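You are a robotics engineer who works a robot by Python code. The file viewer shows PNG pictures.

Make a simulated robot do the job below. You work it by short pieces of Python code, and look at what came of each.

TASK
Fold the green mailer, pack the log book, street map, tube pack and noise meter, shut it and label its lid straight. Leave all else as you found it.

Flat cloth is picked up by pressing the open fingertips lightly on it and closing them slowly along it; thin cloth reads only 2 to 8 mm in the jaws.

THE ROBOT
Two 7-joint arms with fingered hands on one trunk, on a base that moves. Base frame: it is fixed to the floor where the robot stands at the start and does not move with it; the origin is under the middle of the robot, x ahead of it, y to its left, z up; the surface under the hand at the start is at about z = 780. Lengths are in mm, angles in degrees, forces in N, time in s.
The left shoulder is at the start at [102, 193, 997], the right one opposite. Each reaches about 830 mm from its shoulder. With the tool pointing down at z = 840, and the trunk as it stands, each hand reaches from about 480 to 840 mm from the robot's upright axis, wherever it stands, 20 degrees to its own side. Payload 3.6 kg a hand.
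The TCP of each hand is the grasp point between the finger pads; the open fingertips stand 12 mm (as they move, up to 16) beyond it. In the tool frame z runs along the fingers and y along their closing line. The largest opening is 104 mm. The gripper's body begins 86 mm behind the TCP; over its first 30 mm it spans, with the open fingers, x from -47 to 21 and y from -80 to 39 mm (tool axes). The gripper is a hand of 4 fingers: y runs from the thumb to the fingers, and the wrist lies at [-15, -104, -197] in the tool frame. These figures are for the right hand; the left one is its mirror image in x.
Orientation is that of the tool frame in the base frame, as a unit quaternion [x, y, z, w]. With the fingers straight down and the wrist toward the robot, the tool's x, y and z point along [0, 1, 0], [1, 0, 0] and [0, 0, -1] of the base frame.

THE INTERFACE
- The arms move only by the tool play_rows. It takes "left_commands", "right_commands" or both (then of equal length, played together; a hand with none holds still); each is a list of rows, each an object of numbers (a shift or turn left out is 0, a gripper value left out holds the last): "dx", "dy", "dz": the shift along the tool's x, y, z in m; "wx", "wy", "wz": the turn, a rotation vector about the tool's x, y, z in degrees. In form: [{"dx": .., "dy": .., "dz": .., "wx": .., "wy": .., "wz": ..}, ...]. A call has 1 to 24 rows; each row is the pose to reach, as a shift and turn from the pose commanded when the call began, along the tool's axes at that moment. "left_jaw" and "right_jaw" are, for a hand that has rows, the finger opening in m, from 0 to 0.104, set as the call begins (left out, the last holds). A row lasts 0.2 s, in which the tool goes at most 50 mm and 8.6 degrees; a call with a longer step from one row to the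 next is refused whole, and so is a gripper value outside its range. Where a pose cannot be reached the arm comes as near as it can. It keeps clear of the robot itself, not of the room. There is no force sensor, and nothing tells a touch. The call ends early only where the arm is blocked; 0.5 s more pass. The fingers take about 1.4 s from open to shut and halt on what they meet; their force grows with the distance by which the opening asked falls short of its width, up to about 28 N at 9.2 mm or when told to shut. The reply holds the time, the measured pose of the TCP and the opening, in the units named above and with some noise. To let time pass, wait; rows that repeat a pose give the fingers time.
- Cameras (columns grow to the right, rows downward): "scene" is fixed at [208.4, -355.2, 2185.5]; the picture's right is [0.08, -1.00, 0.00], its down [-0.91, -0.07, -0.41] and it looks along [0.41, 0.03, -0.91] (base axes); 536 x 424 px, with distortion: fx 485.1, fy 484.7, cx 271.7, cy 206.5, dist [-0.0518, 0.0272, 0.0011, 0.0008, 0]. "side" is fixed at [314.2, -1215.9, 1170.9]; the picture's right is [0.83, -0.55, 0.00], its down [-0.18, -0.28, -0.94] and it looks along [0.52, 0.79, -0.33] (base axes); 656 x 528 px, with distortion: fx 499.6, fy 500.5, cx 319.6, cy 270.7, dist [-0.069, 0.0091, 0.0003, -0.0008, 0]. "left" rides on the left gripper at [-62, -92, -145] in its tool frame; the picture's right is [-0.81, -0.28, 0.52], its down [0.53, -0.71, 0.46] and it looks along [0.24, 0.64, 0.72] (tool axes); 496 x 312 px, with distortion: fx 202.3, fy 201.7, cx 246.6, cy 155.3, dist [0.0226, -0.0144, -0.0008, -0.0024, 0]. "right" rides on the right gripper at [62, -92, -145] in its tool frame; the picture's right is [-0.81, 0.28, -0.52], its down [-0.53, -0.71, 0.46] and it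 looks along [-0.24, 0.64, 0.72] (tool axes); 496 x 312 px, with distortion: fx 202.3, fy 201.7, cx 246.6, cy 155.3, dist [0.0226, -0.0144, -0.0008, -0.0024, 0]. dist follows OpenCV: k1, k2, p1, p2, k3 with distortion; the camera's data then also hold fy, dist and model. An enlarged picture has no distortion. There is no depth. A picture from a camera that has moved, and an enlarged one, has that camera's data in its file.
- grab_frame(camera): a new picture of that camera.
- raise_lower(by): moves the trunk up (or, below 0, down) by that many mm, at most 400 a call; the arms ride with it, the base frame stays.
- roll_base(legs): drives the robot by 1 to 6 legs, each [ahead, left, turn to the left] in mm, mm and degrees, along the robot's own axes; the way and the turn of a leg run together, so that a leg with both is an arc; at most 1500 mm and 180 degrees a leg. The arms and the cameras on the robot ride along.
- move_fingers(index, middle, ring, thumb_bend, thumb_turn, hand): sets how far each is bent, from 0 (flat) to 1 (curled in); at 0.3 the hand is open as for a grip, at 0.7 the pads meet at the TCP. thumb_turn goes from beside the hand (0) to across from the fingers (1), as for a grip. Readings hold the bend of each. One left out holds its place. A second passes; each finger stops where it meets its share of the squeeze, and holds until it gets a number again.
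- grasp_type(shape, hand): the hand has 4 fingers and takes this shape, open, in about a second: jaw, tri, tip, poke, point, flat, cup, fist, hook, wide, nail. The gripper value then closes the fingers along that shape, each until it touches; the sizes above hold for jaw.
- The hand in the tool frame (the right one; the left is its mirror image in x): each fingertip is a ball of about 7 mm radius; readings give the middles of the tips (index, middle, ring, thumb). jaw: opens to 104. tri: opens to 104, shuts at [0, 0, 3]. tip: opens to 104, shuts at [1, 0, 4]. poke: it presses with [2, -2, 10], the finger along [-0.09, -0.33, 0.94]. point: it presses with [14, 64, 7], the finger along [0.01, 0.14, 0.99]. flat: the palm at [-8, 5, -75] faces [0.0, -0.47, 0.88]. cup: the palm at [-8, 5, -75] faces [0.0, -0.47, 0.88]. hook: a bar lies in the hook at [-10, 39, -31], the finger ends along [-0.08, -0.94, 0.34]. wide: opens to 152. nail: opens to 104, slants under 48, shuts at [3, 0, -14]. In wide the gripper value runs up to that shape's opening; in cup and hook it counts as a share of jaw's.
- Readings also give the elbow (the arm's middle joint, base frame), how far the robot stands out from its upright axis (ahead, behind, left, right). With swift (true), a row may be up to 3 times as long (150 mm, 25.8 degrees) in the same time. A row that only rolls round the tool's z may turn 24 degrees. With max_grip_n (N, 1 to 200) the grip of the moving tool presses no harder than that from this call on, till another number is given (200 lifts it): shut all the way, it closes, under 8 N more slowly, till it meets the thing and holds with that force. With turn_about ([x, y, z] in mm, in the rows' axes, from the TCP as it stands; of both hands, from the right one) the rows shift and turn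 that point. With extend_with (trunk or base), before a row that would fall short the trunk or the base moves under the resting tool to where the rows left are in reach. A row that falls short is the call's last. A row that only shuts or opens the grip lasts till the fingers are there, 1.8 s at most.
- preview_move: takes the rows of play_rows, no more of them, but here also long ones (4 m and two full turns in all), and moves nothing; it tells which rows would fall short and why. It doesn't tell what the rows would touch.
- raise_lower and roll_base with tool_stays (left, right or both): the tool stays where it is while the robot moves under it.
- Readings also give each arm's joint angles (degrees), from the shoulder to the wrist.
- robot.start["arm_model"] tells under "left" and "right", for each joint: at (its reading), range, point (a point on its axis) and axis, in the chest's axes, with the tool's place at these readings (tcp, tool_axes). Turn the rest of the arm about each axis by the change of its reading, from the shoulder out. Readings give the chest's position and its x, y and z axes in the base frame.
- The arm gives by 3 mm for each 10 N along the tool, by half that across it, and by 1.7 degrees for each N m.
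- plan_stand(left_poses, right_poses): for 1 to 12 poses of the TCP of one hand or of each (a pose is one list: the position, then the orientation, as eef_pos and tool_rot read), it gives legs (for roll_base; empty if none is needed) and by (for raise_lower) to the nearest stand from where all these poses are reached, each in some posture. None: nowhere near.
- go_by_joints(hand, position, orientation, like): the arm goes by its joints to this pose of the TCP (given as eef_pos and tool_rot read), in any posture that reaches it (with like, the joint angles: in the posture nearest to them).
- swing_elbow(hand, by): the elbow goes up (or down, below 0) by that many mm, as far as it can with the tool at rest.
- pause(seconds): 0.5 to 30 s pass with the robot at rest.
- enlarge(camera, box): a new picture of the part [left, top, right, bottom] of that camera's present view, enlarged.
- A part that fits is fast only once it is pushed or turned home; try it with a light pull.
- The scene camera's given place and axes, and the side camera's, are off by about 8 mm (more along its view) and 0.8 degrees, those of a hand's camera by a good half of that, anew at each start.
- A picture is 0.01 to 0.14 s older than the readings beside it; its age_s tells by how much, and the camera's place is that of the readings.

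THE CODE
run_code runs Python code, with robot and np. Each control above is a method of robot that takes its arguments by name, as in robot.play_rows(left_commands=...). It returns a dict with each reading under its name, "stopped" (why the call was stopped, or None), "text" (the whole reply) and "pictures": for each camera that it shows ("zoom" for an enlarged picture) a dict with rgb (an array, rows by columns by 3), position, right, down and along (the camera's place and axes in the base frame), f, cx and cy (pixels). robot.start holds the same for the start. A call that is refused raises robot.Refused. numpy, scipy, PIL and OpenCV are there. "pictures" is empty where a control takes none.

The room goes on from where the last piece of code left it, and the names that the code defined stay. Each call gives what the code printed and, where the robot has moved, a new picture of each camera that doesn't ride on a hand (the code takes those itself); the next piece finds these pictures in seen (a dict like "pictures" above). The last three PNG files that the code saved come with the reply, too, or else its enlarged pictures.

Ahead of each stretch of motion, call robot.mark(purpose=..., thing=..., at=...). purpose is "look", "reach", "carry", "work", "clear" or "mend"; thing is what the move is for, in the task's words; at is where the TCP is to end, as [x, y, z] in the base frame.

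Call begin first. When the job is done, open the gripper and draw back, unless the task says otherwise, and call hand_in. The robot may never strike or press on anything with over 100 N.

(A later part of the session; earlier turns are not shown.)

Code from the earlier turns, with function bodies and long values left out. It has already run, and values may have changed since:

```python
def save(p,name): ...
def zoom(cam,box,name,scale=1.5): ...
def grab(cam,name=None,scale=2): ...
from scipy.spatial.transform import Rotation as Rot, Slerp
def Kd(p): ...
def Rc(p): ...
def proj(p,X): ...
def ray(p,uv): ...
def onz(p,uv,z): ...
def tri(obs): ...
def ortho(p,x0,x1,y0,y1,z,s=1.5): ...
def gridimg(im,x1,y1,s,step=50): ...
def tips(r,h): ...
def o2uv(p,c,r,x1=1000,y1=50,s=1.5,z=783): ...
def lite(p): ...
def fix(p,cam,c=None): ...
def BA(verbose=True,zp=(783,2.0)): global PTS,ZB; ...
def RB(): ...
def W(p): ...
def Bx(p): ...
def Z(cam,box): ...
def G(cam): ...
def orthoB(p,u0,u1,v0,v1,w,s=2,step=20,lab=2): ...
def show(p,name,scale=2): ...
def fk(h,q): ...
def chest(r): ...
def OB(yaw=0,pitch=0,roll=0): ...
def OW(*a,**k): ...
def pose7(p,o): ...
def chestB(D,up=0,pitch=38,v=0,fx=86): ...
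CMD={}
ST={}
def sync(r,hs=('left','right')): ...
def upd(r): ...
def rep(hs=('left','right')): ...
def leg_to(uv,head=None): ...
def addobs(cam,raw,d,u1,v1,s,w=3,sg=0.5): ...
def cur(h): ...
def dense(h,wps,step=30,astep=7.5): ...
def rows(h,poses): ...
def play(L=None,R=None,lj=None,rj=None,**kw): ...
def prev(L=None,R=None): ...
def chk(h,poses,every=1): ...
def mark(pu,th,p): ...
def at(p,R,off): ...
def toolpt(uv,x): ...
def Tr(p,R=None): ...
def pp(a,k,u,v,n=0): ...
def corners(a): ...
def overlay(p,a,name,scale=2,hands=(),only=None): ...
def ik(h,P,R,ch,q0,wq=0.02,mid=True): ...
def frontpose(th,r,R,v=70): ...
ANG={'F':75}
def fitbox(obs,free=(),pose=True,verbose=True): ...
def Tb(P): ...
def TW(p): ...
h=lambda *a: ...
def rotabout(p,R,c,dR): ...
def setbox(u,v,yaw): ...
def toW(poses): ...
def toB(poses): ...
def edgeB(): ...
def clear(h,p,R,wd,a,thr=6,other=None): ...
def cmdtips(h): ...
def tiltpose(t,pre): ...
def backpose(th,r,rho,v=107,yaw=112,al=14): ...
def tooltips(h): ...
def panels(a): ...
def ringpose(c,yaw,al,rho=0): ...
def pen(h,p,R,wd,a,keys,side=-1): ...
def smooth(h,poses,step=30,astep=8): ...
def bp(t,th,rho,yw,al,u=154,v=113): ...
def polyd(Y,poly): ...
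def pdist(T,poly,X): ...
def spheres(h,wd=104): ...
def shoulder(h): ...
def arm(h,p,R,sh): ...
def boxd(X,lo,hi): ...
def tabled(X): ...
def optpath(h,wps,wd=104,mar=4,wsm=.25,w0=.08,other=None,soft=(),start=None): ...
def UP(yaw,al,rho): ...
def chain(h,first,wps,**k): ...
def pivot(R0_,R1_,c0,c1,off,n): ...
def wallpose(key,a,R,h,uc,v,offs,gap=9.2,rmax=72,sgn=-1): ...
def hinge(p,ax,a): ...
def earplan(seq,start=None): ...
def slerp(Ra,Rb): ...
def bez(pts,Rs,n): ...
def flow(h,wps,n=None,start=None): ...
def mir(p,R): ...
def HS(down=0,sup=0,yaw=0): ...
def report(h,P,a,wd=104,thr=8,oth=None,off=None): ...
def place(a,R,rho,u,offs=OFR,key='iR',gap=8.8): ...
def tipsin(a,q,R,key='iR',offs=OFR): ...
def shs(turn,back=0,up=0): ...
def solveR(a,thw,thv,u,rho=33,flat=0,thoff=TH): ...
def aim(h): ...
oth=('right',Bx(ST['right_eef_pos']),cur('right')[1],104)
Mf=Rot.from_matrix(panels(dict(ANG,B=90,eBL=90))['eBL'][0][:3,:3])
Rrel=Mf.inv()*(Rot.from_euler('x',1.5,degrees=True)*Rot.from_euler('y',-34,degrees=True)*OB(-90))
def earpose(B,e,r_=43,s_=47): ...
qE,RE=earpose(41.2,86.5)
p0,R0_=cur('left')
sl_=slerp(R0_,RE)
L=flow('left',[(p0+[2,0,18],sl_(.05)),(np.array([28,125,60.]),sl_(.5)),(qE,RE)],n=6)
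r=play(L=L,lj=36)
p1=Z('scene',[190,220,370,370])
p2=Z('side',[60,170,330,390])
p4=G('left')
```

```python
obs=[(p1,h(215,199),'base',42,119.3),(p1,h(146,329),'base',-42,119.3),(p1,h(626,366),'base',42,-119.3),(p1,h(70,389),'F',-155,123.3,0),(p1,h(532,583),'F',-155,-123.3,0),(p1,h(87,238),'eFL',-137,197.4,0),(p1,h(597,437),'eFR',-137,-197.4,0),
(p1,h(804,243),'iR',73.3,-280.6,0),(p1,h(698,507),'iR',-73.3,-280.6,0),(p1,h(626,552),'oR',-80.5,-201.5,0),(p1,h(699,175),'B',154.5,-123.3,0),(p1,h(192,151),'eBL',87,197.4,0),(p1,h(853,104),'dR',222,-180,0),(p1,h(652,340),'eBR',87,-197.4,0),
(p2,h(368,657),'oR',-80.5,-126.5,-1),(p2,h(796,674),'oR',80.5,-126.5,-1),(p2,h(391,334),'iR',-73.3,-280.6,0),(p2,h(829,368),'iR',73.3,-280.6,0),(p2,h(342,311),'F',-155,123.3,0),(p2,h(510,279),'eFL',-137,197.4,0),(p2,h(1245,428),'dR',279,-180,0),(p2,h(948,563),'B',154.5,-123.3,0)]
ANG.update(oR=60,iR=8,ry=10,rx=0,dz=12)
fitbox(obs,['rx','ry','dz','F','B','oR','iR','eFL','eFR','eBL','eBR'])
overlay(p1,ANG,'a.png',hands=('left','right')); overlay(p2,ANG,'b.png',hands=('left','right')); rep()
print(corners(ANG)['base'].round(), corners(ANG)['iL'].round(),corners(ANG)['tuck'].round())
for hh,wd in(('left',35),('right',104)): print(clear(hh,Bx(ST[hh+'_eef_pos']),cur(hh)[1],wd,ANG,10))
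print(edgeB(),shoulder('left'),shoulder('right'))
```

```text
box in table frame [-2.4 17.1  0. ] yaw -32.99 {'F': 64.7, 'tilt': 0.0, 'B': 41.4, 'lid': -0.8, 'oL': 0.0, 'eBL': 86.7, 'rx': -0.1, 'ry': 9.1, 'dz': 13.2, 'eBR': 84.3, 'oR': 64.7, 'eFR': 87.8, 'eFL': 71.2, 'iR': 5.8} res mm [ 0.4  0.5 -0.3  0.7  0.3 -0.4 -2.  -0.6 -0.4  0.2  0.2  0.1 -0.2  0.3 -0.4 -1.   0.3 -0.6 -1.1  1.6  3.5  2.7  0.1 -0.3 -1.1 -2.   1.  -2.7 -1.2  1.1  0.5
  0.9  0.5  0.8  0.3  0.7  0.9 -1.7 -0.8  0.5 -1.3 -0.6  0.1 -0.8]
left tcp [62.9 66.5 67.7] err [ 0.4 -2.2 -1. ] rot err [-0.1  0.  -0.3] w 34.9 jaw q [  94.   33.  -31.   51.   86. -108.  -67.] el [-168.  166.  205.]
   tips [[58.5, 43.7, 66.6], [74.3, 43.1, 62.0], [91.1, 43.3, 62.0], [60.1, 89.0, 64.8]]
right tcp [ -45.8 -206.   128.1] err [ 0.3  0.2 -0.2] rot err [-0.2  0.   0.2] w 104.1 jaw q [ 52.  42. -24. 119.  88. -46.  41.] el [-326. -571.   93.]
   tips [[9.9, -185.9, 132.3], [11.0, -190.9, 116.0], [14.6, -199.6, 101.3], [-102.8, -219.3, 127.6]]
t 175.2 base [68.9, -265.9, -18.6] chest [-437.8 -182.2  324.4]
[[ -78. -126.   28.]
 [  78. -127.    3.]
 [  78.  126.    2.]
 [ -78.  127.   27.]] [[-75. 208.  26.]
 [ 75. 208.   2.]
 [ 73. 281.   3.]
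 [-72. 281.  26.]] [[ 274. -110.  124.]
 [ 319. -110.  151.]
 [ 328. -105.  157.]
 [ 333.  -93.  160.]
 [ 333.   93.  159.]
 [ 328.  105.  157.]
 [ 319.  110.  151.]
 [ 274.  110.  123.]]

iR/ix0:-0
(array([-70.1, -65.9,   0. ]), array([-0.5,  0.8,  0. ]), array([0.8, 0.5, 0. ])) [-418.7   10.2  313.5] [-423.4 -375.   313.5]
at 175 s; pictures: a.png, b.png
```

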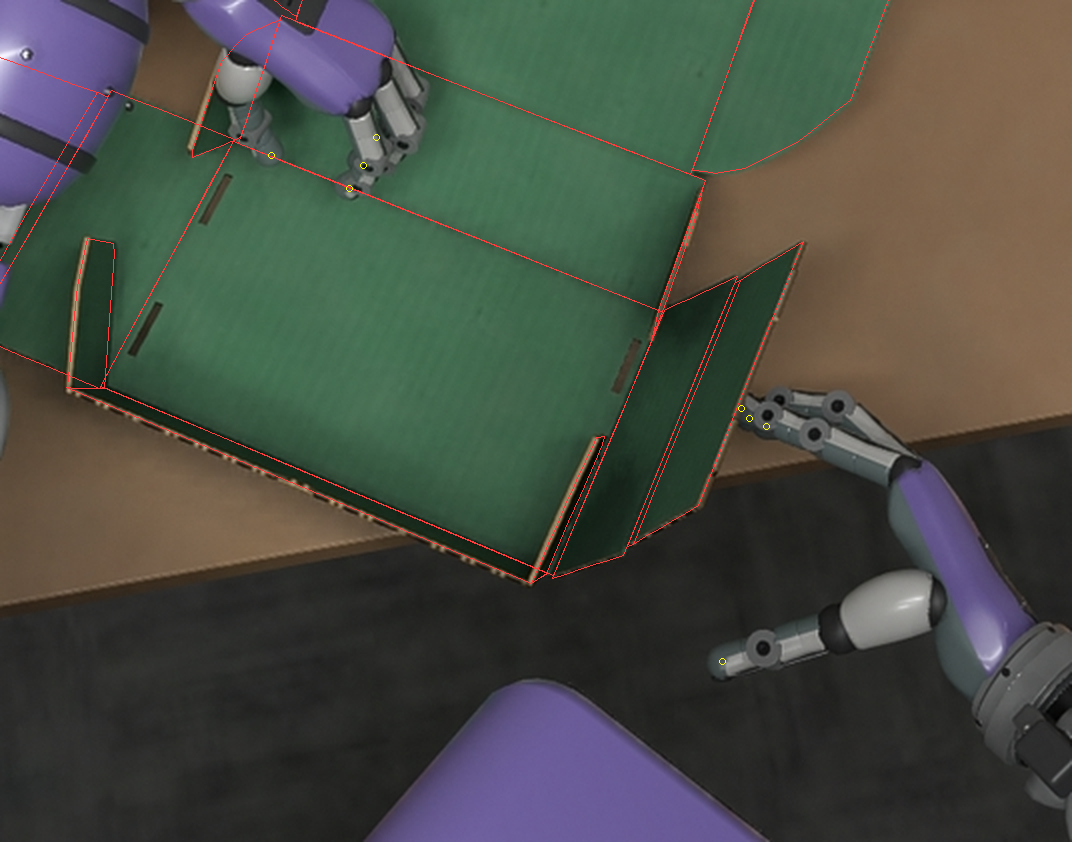

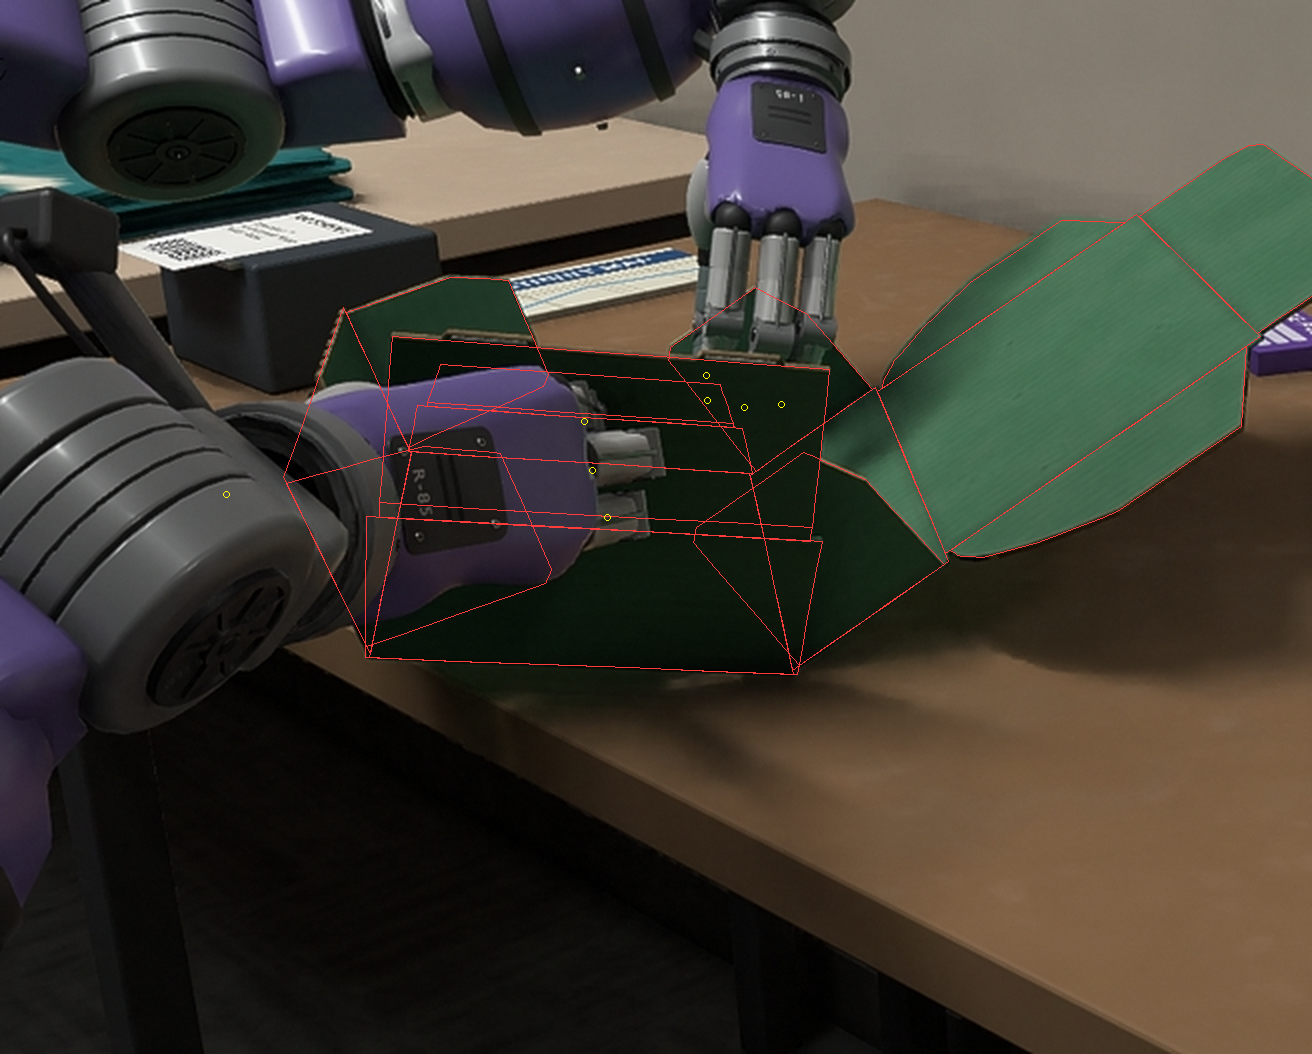

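```python
FLAT=dict(ANG,rx=0,ry=0,dz=0)
def mkrel(lean,pitch): return Mf.inv()*(Rot.from_euler('x',pitch,degrees=True)*Rot.from_euler('y',-lean,degrees=True)*OB(-90))
def earpose(a,r_=42,s_=48):
    Rr=Rot.from_matrix(panels(a)['eBL'][0][:3,:3])*Rrel
    return at(pp(a,'eBL',79+r_,123.3+s_,0),Rr,[0,-0.5,3.5]),Rr
oth=('right',Bx(ST['right_eef_pos']),cur('right')[1],104)
for lean,pitch in[(45,10),(48,8),(50,6)]:
    Rrel=mkrel(lean,pitch); qE,RE=earpose(ANG); report('left',[(qE,RE)],ANG,wd=36,oth=oth)
    aF=dict(FLAT,B=88.5,eBL=88); report('left',[earpose(aF)],aF,wd=3,thr=14)
    prev(L=[(qE+[0,0,45],RE),(qE,RE)])
print(tipsin(ANG,qE,RE,'eBL',[np.array(o,float) for o in([-6,7,4],[11,7,4],[27,8,0],[0,-8,3])]).round()+[-79,85,0])
print(tipsin(ANG,Bx(ST['right_eef_pos']),cur('right')[1]).round())
print(robot.start['arm_model']['left'].keys() if isinstance(robot.start['arm_model']['left'],dict) else '', [j['range'] for j in robot.start['arm_model']['left']['joints']] if 'joints' in robot.start['arm_model']['left'] else '')
```

```text
0 [ 89. 125.  68.] [89. 66. 59.] D 616 q6 113 ballT 187 
0 [ 30. 124.  47.] [39. 65. 42.] D 392 q6 70 ballT 107 eBL/ix0:-1
left hand would fall short: row 1, 2 (row 1: joint 6 at its end (1 is at the shoulder); short by 18.0 mm and 4.0 degrees; the last pose is in reach with the trunk moved by -100.0 mm; with extend_with the robot looks for a place from which the rows are in reach)
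left fingertips at the last pose, as now bent (base frame): [[711.0, -174.0, 844.0], [725.0, -184.0, 840.0], [738.0, -193.0, 841.0], [737.0, -138.0, 847.0]]
0 [ 89. 126.  68.] [91. 66. 61.] D 607 q6 110 ballT 188 
0 [ 30. 124.  47.] [38. 64. 45.] D 392 q6 67 ballT 100 eFL/th2:9 eBL/ix0:-1
left hand would fall short: row 1, 2 (row 1: joint 6 at its end (1 is at the shoulder); short by 4.0 mm and 1.0 degrees; the last pose is in reach with the trunk moved by -50.0 mm; with extend_with the robot looks for a place from which the rows are in reach)
left fingertips at the last pose, as now bent (base frame): [[711.0, -175.0, 844.0], [725.0, -184.0, 841.0], [739.0, -193.0, 843.0], [736.0, -138.0, 846.0]]
0 [ 89. 126.  68.] [93. 66. 63.] D 601 q6 109 ballT 188 
0 [ 29. 124.  47.] [38. 64. 47.] D 393 q6 65 ballT 94 eFL/th2:6 eBL/ix0:-0
every row is in reach
left fingertips at the last pose, as now bent (base frame): [[712.0, -175.0, 844.0], [726.0, -184.0, 842.0], [740.0, -193.0, 844.0], [736.0, -138.0, 846.0]]
[[36. 51.  7.]
 [49. 41.  8.]
 [64. 33. 11.]
 [43. 48. -7.]]
[[-10.  49.  -9.]
 [ -5.  36. -19.]
 [ -0.  25. -32.]]
dict_keys(['at', 'range', 'point', 'axis', 'slides', 'tcp', 'tool_axes'])
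at 175 s; pictures: scene, side
```

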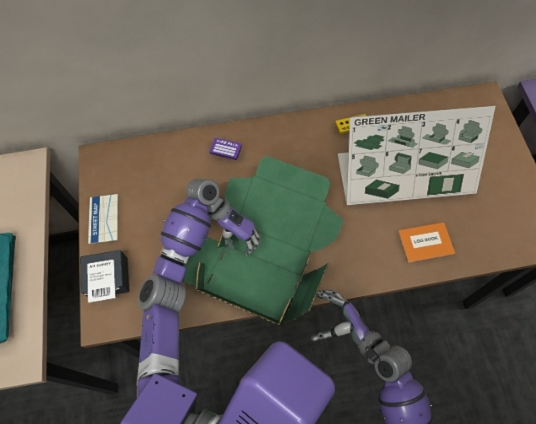

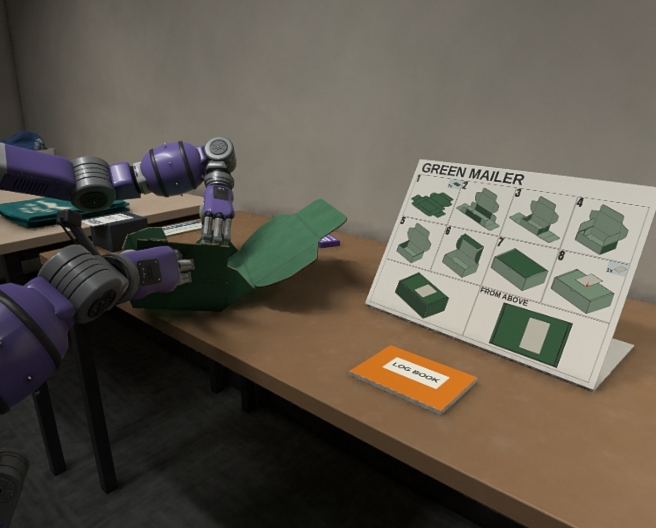

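```python
Rrel=mkrel(49.5,6); qE,RE=earpose(ANG); p0,R0_=cur('left'); sl_=slerp(R0_,RE)
L=flow('left',[(np.array([66,78,110.]),sl_(.4)),(np.array([78,112,122.]),sl_(.85)),(qE+[-4,0,32],RE),(qE,RE)],n=8)
report('left',L,ANG,wd=36,oth=oth,off=[0,-26,4]); prev(L=L)
mark('mend','green mailer back-left ear',qE)
r=play(L=L); rep(['left'])
p1=Z('scene',[170,190,350,340]); overlay(p1,ANG,'a.png',hands=('left',))
p2=Z('side',[60,170,330,390]); overlay(p2,ANG,'b.png',hands=('left',))
```

```text
0 [63. 71. 90.] [61. 96. 85.] D 564 q6 107 ballT 183 
1 [ 65.  75. 105.] [ 63. 101. 101.] D 565 q6 109 ballT 197 
2 [ 68.  84. 114.] [ 68. 110. 110.] D 570 q6 111 ballT 208 
3 [ 74. 102. 121.] [ 75. 128. 117.] D 581 q6 113 ballT 219 
4 [ 80. 116. 120.] [ 82. 142. 116.] D 589 q6 113 ballT 223 
5 [ 84. 125. 103.] [ 87. 151.  99.] D 596 q6 112 ballT 214 
6 [ 87. 126.  86.] [ 89. 152.  83.] D 599 q6 111 ballT 202 
7 [ 89. 126.  68.] [ 91. 152.  65.] D 602 q6 109 ballT 187 
every row is in reach
left fingertips at the last pose, as now bent (base frame): [[712.0, -175.0, 844.0], [726.0, -184.0, 842.0], [740.0, -193.0, 844.0], [736.0, -138.0, 846.0]]
left tcp [ 88.7 124.   68. ] err [ 0.1 -1.6 -0.4] rot err [-0.1 -0.1  0.4] w 33.4 jaw q [ 112.   27.  -46.   16.   83. -109. -102.] el [-131.  131.  279.]
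   tips [[79.9, 100.2, 65.0], [95.6, 99.1, 62.5], [112.0, 95.7, 64.6], [91.0, 150.0, 65.0]]
t 177.3 base [68.9, -265.9, -18.6] chest [-437.6 -182.3  324.2]
at 177 s; pictures: scene, side, a.png, b.png
```

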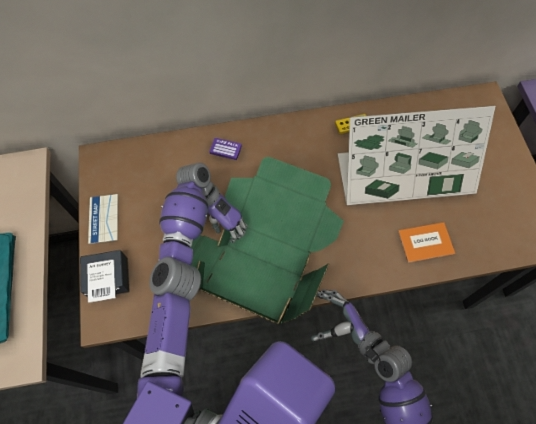

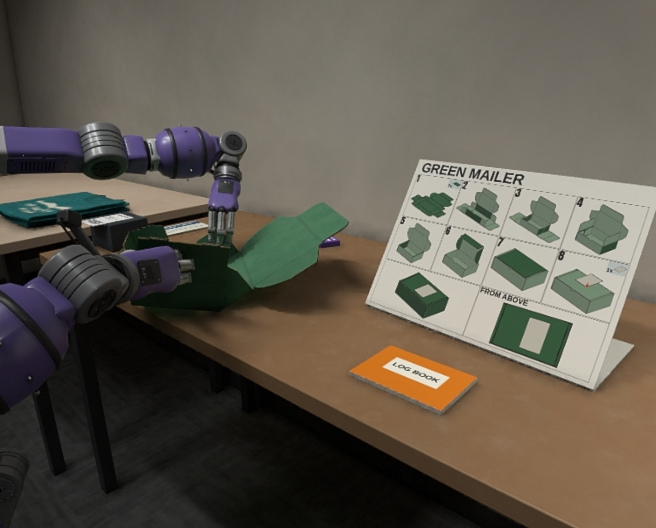

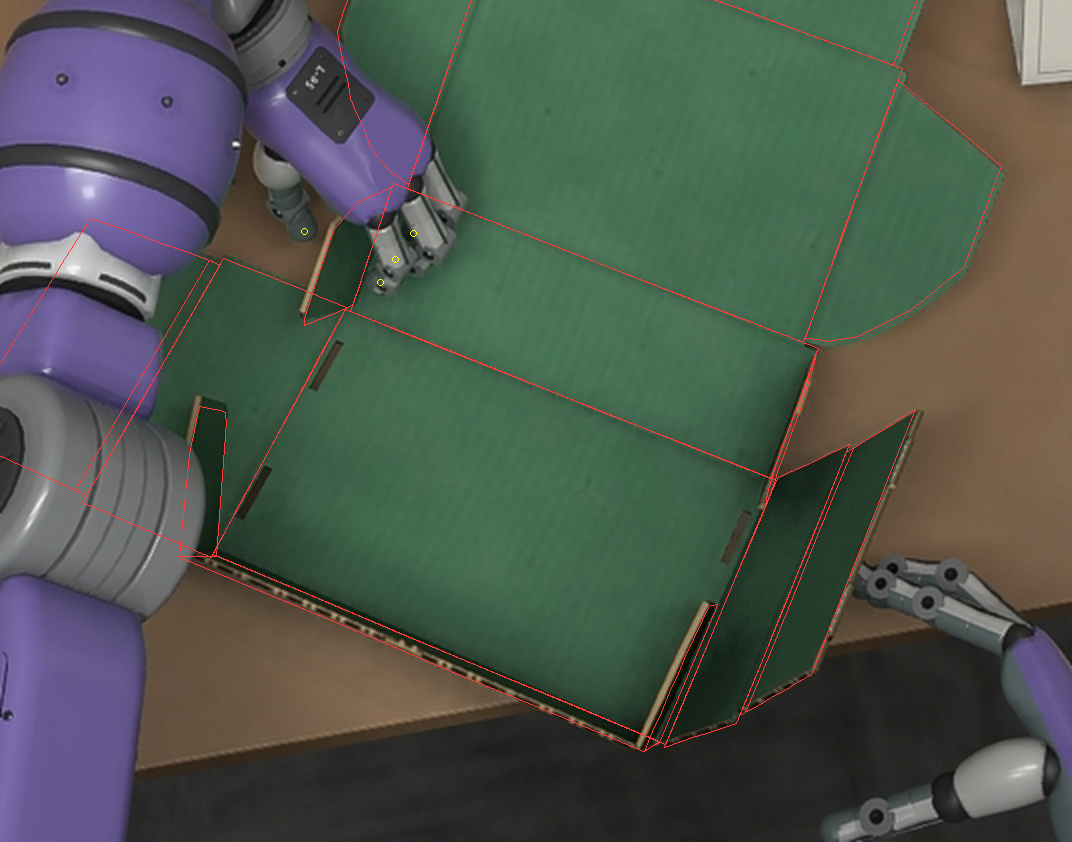

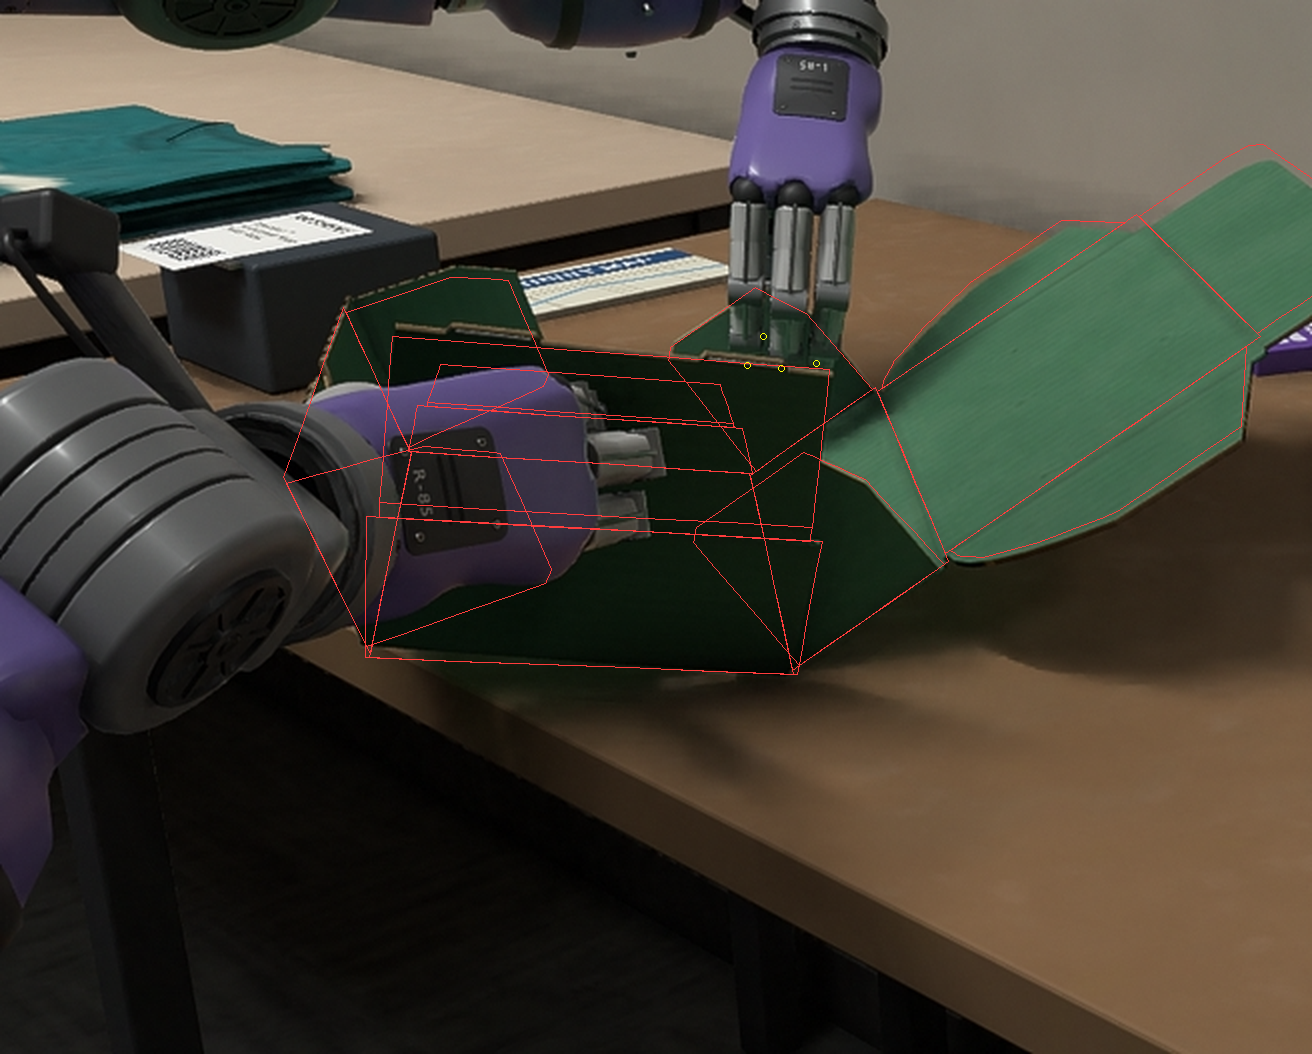

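```python
r=play(L=[(qE+[0.5,1.0,0],RE)],lj=0); rep(['left']); print(ST['left_fingertips'],ST['left_bend'])
p1=Z('scene',[170,190,350,340]); p2=Z('side',[60,170,330,390]); ANG.update(ry=11,dz=15.5)
overlay(p1,ANG,'a.png',hands=('left',)); overlay(p2,ANG,'b.png',hands=('left',))
```

```text
left tcp [ 89.4 124.6  68.6] err [ 0.4 -2.   0.2] rot err [-0.  -0.1  0.3] w 18.0 jaw q [ 112.   27.  -46.   17.   83. -109. -102.] el [-131.  134.  279.]
   tips [[80.9, 110.5, 64.4], [98.0, 107.4, 63.0], [113.7, 103.1, 64.4], [90.8, 141.7, 65.5]]
t 178.1 base [68.9, -265.9, -18.6] chest [-437.7 -182.2  324.2]
[[-6.3, 15.0, 5.0], [11.1, 16.1, 4.0], [26.9, 18.6, 0.4], [-0.2, -17.1, 3.2]] [0.63, 0.63, 0.62, 0.63, 1.0]
at 178 s; pictures: scene, side, a.png, b.png
```

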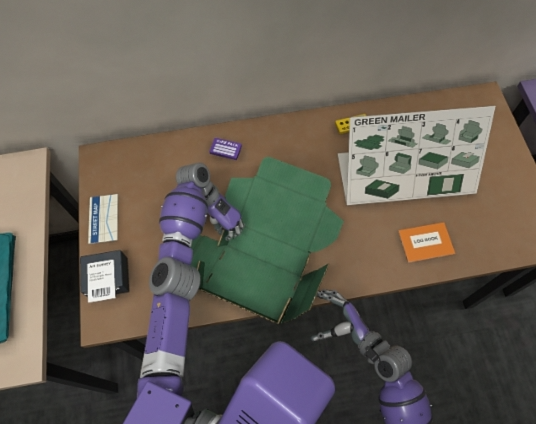

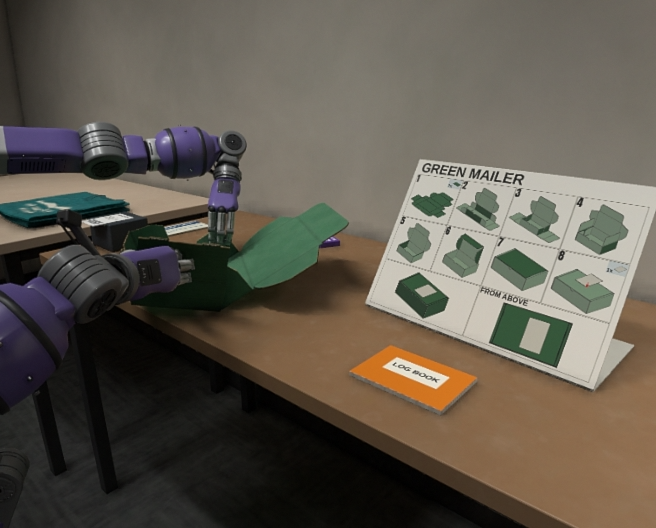

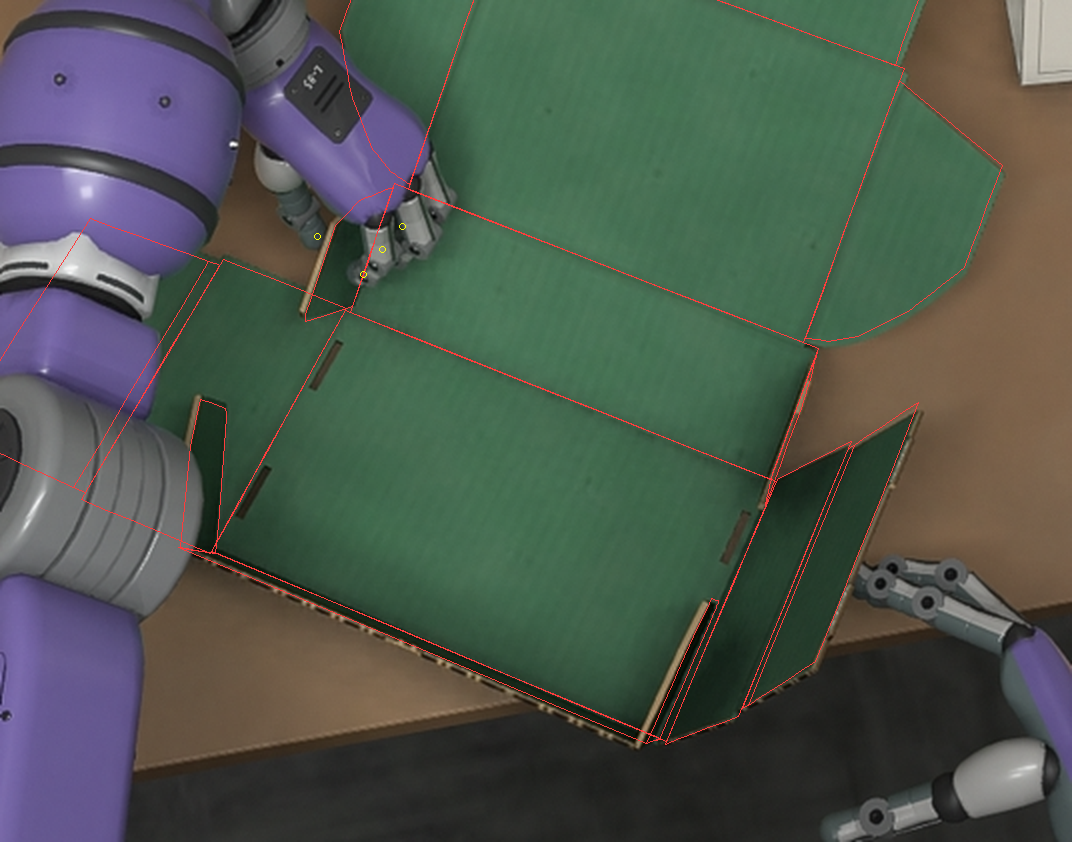

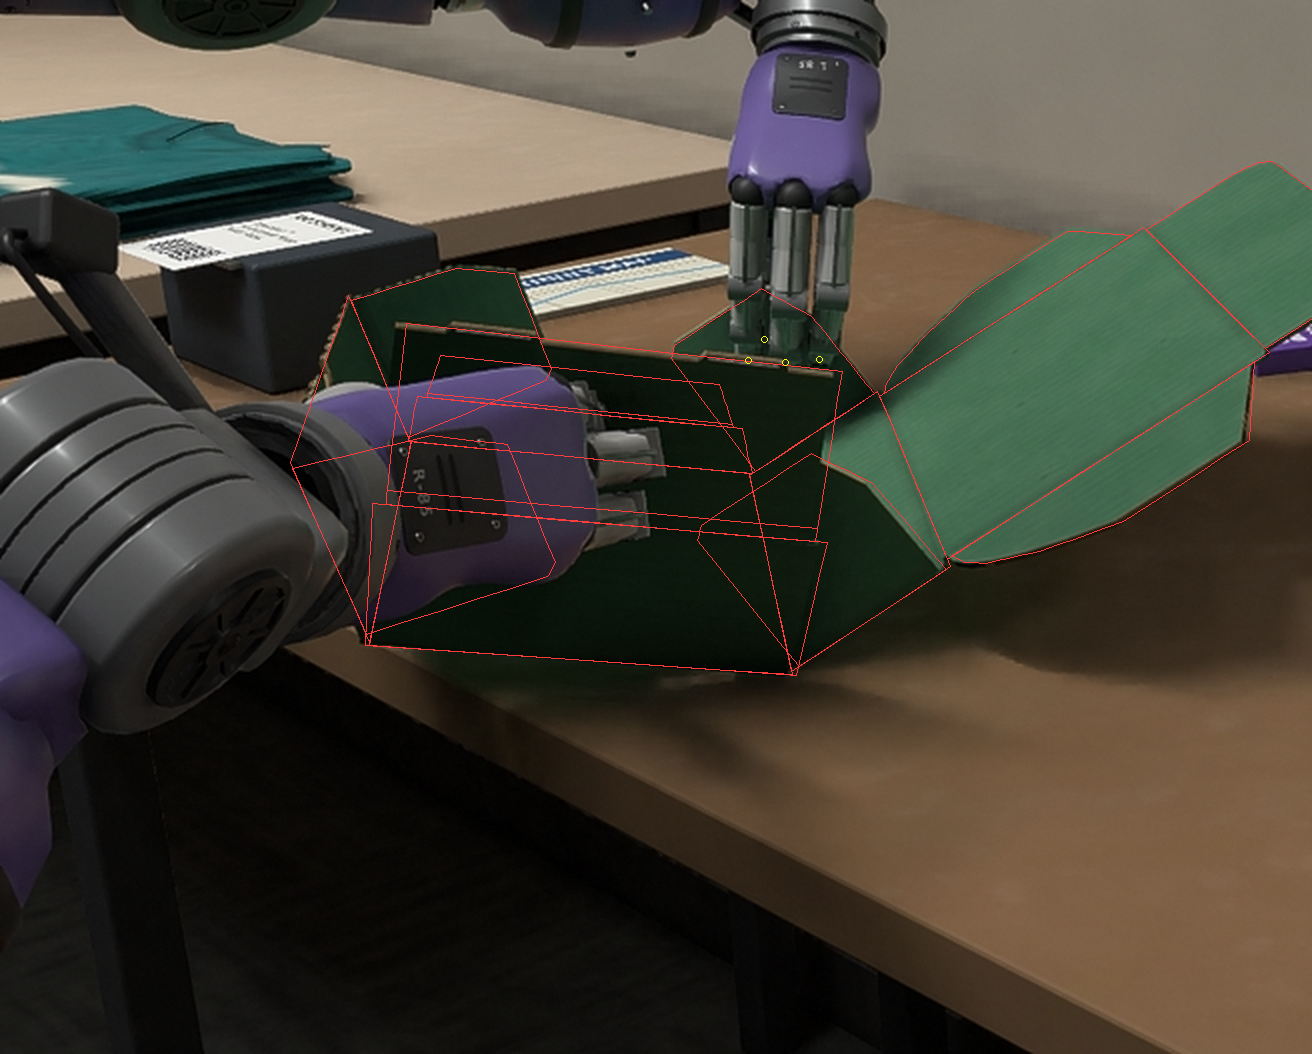

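```python
r=upd(robot.play_rows(left_commands=[{'dx':0.0}],left_jaw=0.0,max_grip_n=200)); rep(['left']); print(ST['left_fingertips'],ST['left_bend'])
p1=Z('scene',[170,190,350,340]); p2=Z('side',[60,170,330,390])
overlay(p1,ANG,'a.png',hands=('left',)); overlay(p2,ANG,'b.png',hands=('left',))
```

```text
left tcp [ 88.7 125.8  69.7] err [-0.3 -0.8  1.3] rot err [-0.  -0.1  0.3] w 1.1 jaw q [ 112.   27.  -46.   17.   83. -109. -102.] el [-132.  131.  275.]
   tips [[81.9, 121.5, 66.1], [97.8, 121.4, 65.5], [116.1, 121.1, 64.7], [88.5, 133.1, 68.0]]
t 179.1 base [68.9, -265.9, -18.6] chest [-437.7 -182.1  324.2]
[[-5.7, 5.1, 4.4], [10.0, 3.4, 2.8], [28.2, 1.6, 1.1], [-0.8, -7.2, 1.9]] [0.7, 0.71, 0.71, 0.69, 1.0]
at 179 s; pictures: scene, side, a.png, b.png
```

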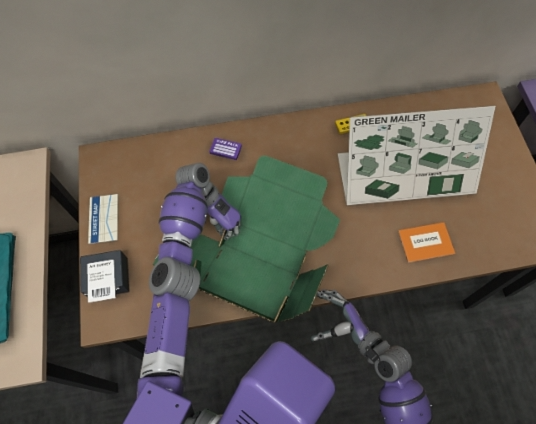

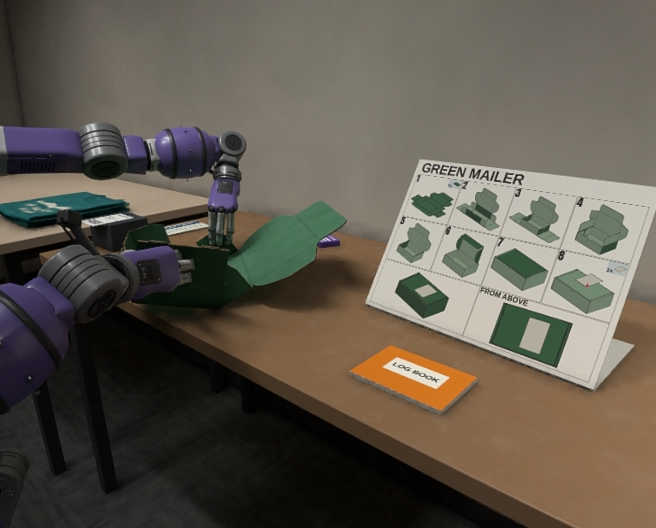

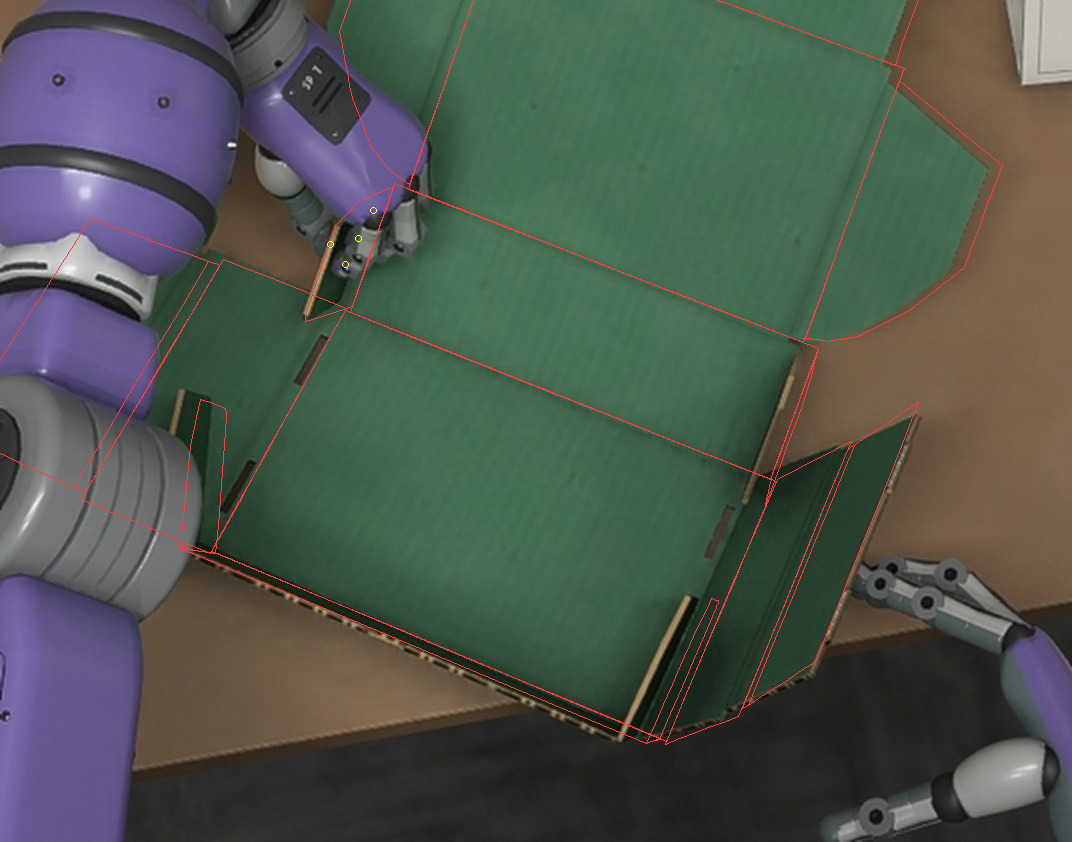

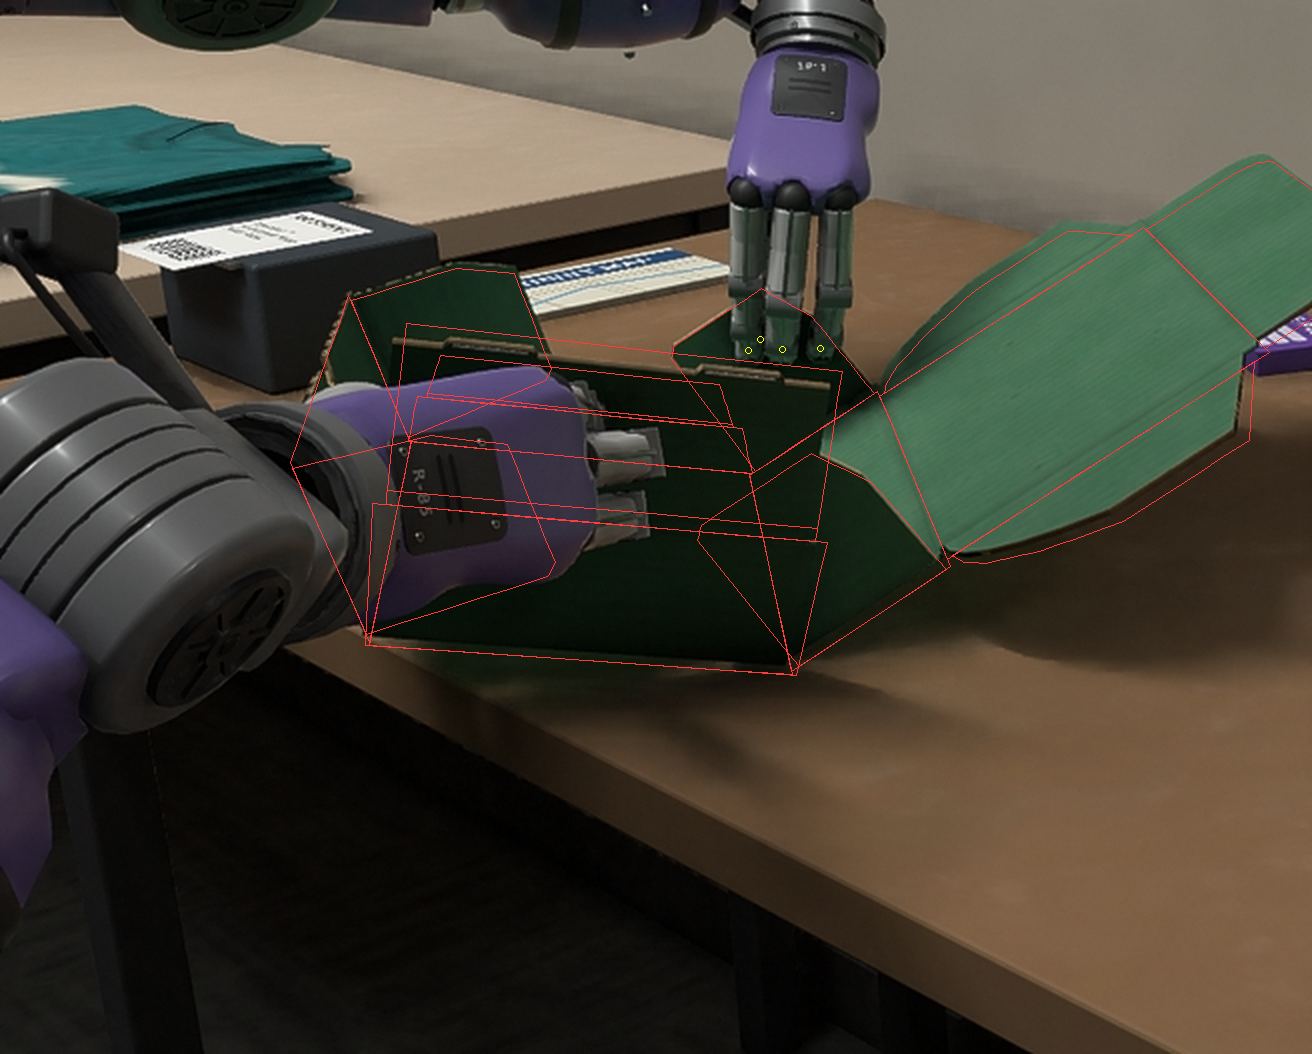

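```python
obs=[(p1,h(311,360),'base',42,119.3),(p1,h(238,487),'base',-42,119.3),(p1,h(720,532),'base',42,-119.3),(p1,h(621,739),'F',-155,-123.3,0),(p1,h(182,391),'eFL',-137,197.4,0),(p1,h(688,597),'eFR',-137,-197.4,0),
(p1,h(918,417),'iR',73.3,-280.6,0),(p1,h(813,676),'iR',-73.3,-280.6,0),(p1,h(724,720),'oR',-80.5,-201.5,0),(p1,h(797,342),'B',154.5,-123.3,0),(p1,h(306,316),'eBL',87,197.4,0),(p1,h(337,227),'eBL',137,197.4,0),(p1,h(988,171),'dR',279,-180,0),(p1,h(746,501),'eBR',87,-197.4,0),(p1,h(890,66),'lid',309,-115,0),
(p2,h(366,634),'oR',-80.5,-126.5,-1),(p2,h(794,665),'oR',80.5,-126.5,-1),(p2,h(394,340),'iR',-73.3,-280.6,0),(p2,h(829,384),'iR',73.3,-280.6,0),(p2,h(349,296),'F',-155,123.3,0),(p2,h(515,265),'eFL',-137,197.4,0),(p2,h(1237,431),'dR',279,-180,0),(p2,h(943,555),'B',154.5,-123.3,0),(p2,h(676,343),'eBL',87,197.4,0)]
fitbox(obs,['rx','ry','dz','F','B','oR','iR','eFL','eFR','eBL','eBR'])
rep(); print(corners(ANG)['base'].round(1)); T=panels(ANG)['eBL'][0]; print(((Bx(tips(ST,'left'))-T[:3,3])@T[:3,:3]-[79,123.3,0]).round(1)); print(tipsin(ANG,Bx(ST['right_eef_pos']),cur('right')[1]).round())
print(shoulder('left'),shoulder('right'))
```

```text
box in table frame [ 3.  26.3  0. ] yaw -33.68 {'F': 64.0, 'tilt': 0.0, 'B': 41.7, 'lid': -0.8, 'oL': 0.0, 'eBL': 94.7, 'rx': -0.1, 'ry': 10.6, 'dz': 15.5, 'eBR': 84.3, 'oR': 60.2, 'eFR': 87.9, 'eFL': 71.5, 'iR': 5.5} res mm [ 0.1 -0.6  0.3 -0.2 -0.1 -1.5 -0.4  1.3 -0.   0.2  0.  -0.   0.3 -0.8 -0.5 -0.4 -0.1 -0.   2.3  1.7  0.1 -0.7  0.  -0.6 -0.8 -3.2  0.8 -2.  -0.3  0.2 -1.9
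  1.7 -2.   0.8 -0.3  0.5  0.3  0.8  0.6 -2.4 -0.4  0.8 -1.1 -0.8 -0.6  0.5 -0.5  1.1]
left tcp [ 87.8 116.3  69.7] err [-0.3 -0.8  1.3] rot err [-0.  -0.1  0.3] w 1.1 jaw q [ 112.   27.  -46.   17.   83. -109. -102.] el [-133.  119.  275.]
   tips [[81.1, 111.9, 66.1], [96.9, 112.0, 65.5], [115.3, 111.9, 64.7], [87.5, 123.6, 68.0]]
right tcp [ -42.6 -217.1  128. ] err [ 0.4  0.3 -0.3] rot err [-0.2  0.1  0.1] w 104.1 jaw q [ 52.  42. -24. 119.  88. -46.  41.] el [-318. -586.   93.]
   tips [[12.9, -196.4, 132.2], [14.0, -201.4, 115.8], [17.7, -210.0, 101.1], [-99.4, -231.1, 127.5]]
t 179.1 base [68.9, -265.9, -18.6] chest [-434.9 -198.   324.2]
[[ -77.3 -126.5   31.9]
 [  78.  -126.5    2.9]
 [  77.9  126.5    2.5]
 [ -77.4  126.5   31.5]]
[[35.6 53.6  7.2]
 [48.8 44.9  7.8]
 [64.1 34.8  8.7]
 [42.  50.9 -4.3]]
[[ -9.  52.  -8.]
 [ -4.  40. -20.]
 [  1.  31. -33.]]
[-418.1   -5.4  313.3] [-418.1 -390.6  313.3]
at 179 s; pictures: none, as the robot has not moved
```

```python
p0,R0_=cur('left'); AX=np.array([78,0,2.4]); N=9
L=[]
for i in range(1,N+1):
    q,Rq=rotabout(p0,R0_,AX,Rot.from_euler('y',-57*i/N,degrees=True)); L.append((q+np.array([0.6,0,-1.0])*i/N,Rq))
FL=dict(ANG,rx=0,ry=0,dz=0,oR=63,iR=6)
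qR=place(FL,HS(14,0,12),35,-14); print(tipsin(FL,*qR).round())
Rp=flow('right',[qR],n=3); Rp=Rp+[Rp[-1]]*(N-len(Rp))
aF=dict(FL,B=88); report('left',L[-2:],aF,wd=3,thr=10); prev(L=L,R=Rp)
mark('work','green mailer back wall',L[-1][0])
r=play(L=L,R=Rp); rep(); print(ST['left_fingertips'])
ANG.update(aF)
p1=Z('scene',[170,200,350,350]); p2=Z('side',[60,120,330,340])
overlay(p1,ANG,'a.png',hands=('left',)); overlay(p2,ANG,'b.png',hands=('left',))
p4=G('left'); overlay(p4,ANG,'d.png',hands=('left',),only=['base','F','eFL','eBL','B','eBR','eFR'])
```

```text
[[-16.  50.  -9.]
 [-14.  35. -19.]
 [-12.  23. -31.]]
0 [ 34. 117.  51.] [42. 57. 51.] D 413 q6 72 ballT 108 eBL/th0:-2
1 [ 29. 117.  46.] [36. 57. 47.] D 400 q6 65 ballT 92 eFL/th2:4 eBL/th0:-2
every row is in reach
left fingertips at the last pose, as now bent (base frame): [[669.0, -141.0, 817.0], [678.0, -145.0, 830.0], [688.0, -147.0, 846.0], [675.0, -131.0, 824.0]]
right fingertips at the last pose, as now bent (base frame): [[531.0, -414.0, 897.0], [531.0, -417.0, 880.0], [531.0, -426.0, 865.0], [413.0, -403.0, 892.0]]
left tcp [ 28.7 115.2  46.9] err [-0.  -1.9  1. ] rot err [-0.2  0.  -0.4] w 0.3 jaw q [  35.   67.   -6.  108.   99.  -46. -106.] el [-388.  280.  191.]
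   tips [[28.0, 110.8, 39.3], [38.7, 110.2, 53.1], [46.4, 112.6, 67.2], [30.1, 122.5, 45.7]]
right tcp [ -70.8 -206.6  111.6] err [ 1.1 -0.2 -0.8] rot err [-0.1  0.4  0.3] w 104.1 jaw q [ 41.  41. -23. 124.  84. -38.  43.] el [-358. -586.   80.]
   tips [[-14.0, -189.8, 116.2], [-13.6, -193.2, 99.4], [-10.7, -200.6, 83.8], [-128.4, -216.9, 111.4]]
t 182.4 base [68.9, -265.9, -18.6] chest [-435.2 -198.2  324.6]
[[-5.7, 5.1, 4.4], [11.7, 3.8, 3.4], [27.0, -0.3, 0.0], [-0.8, -7.2, 1.9]]
at 182 s; pictures: scene, side, a.png, b.png, d.png
```

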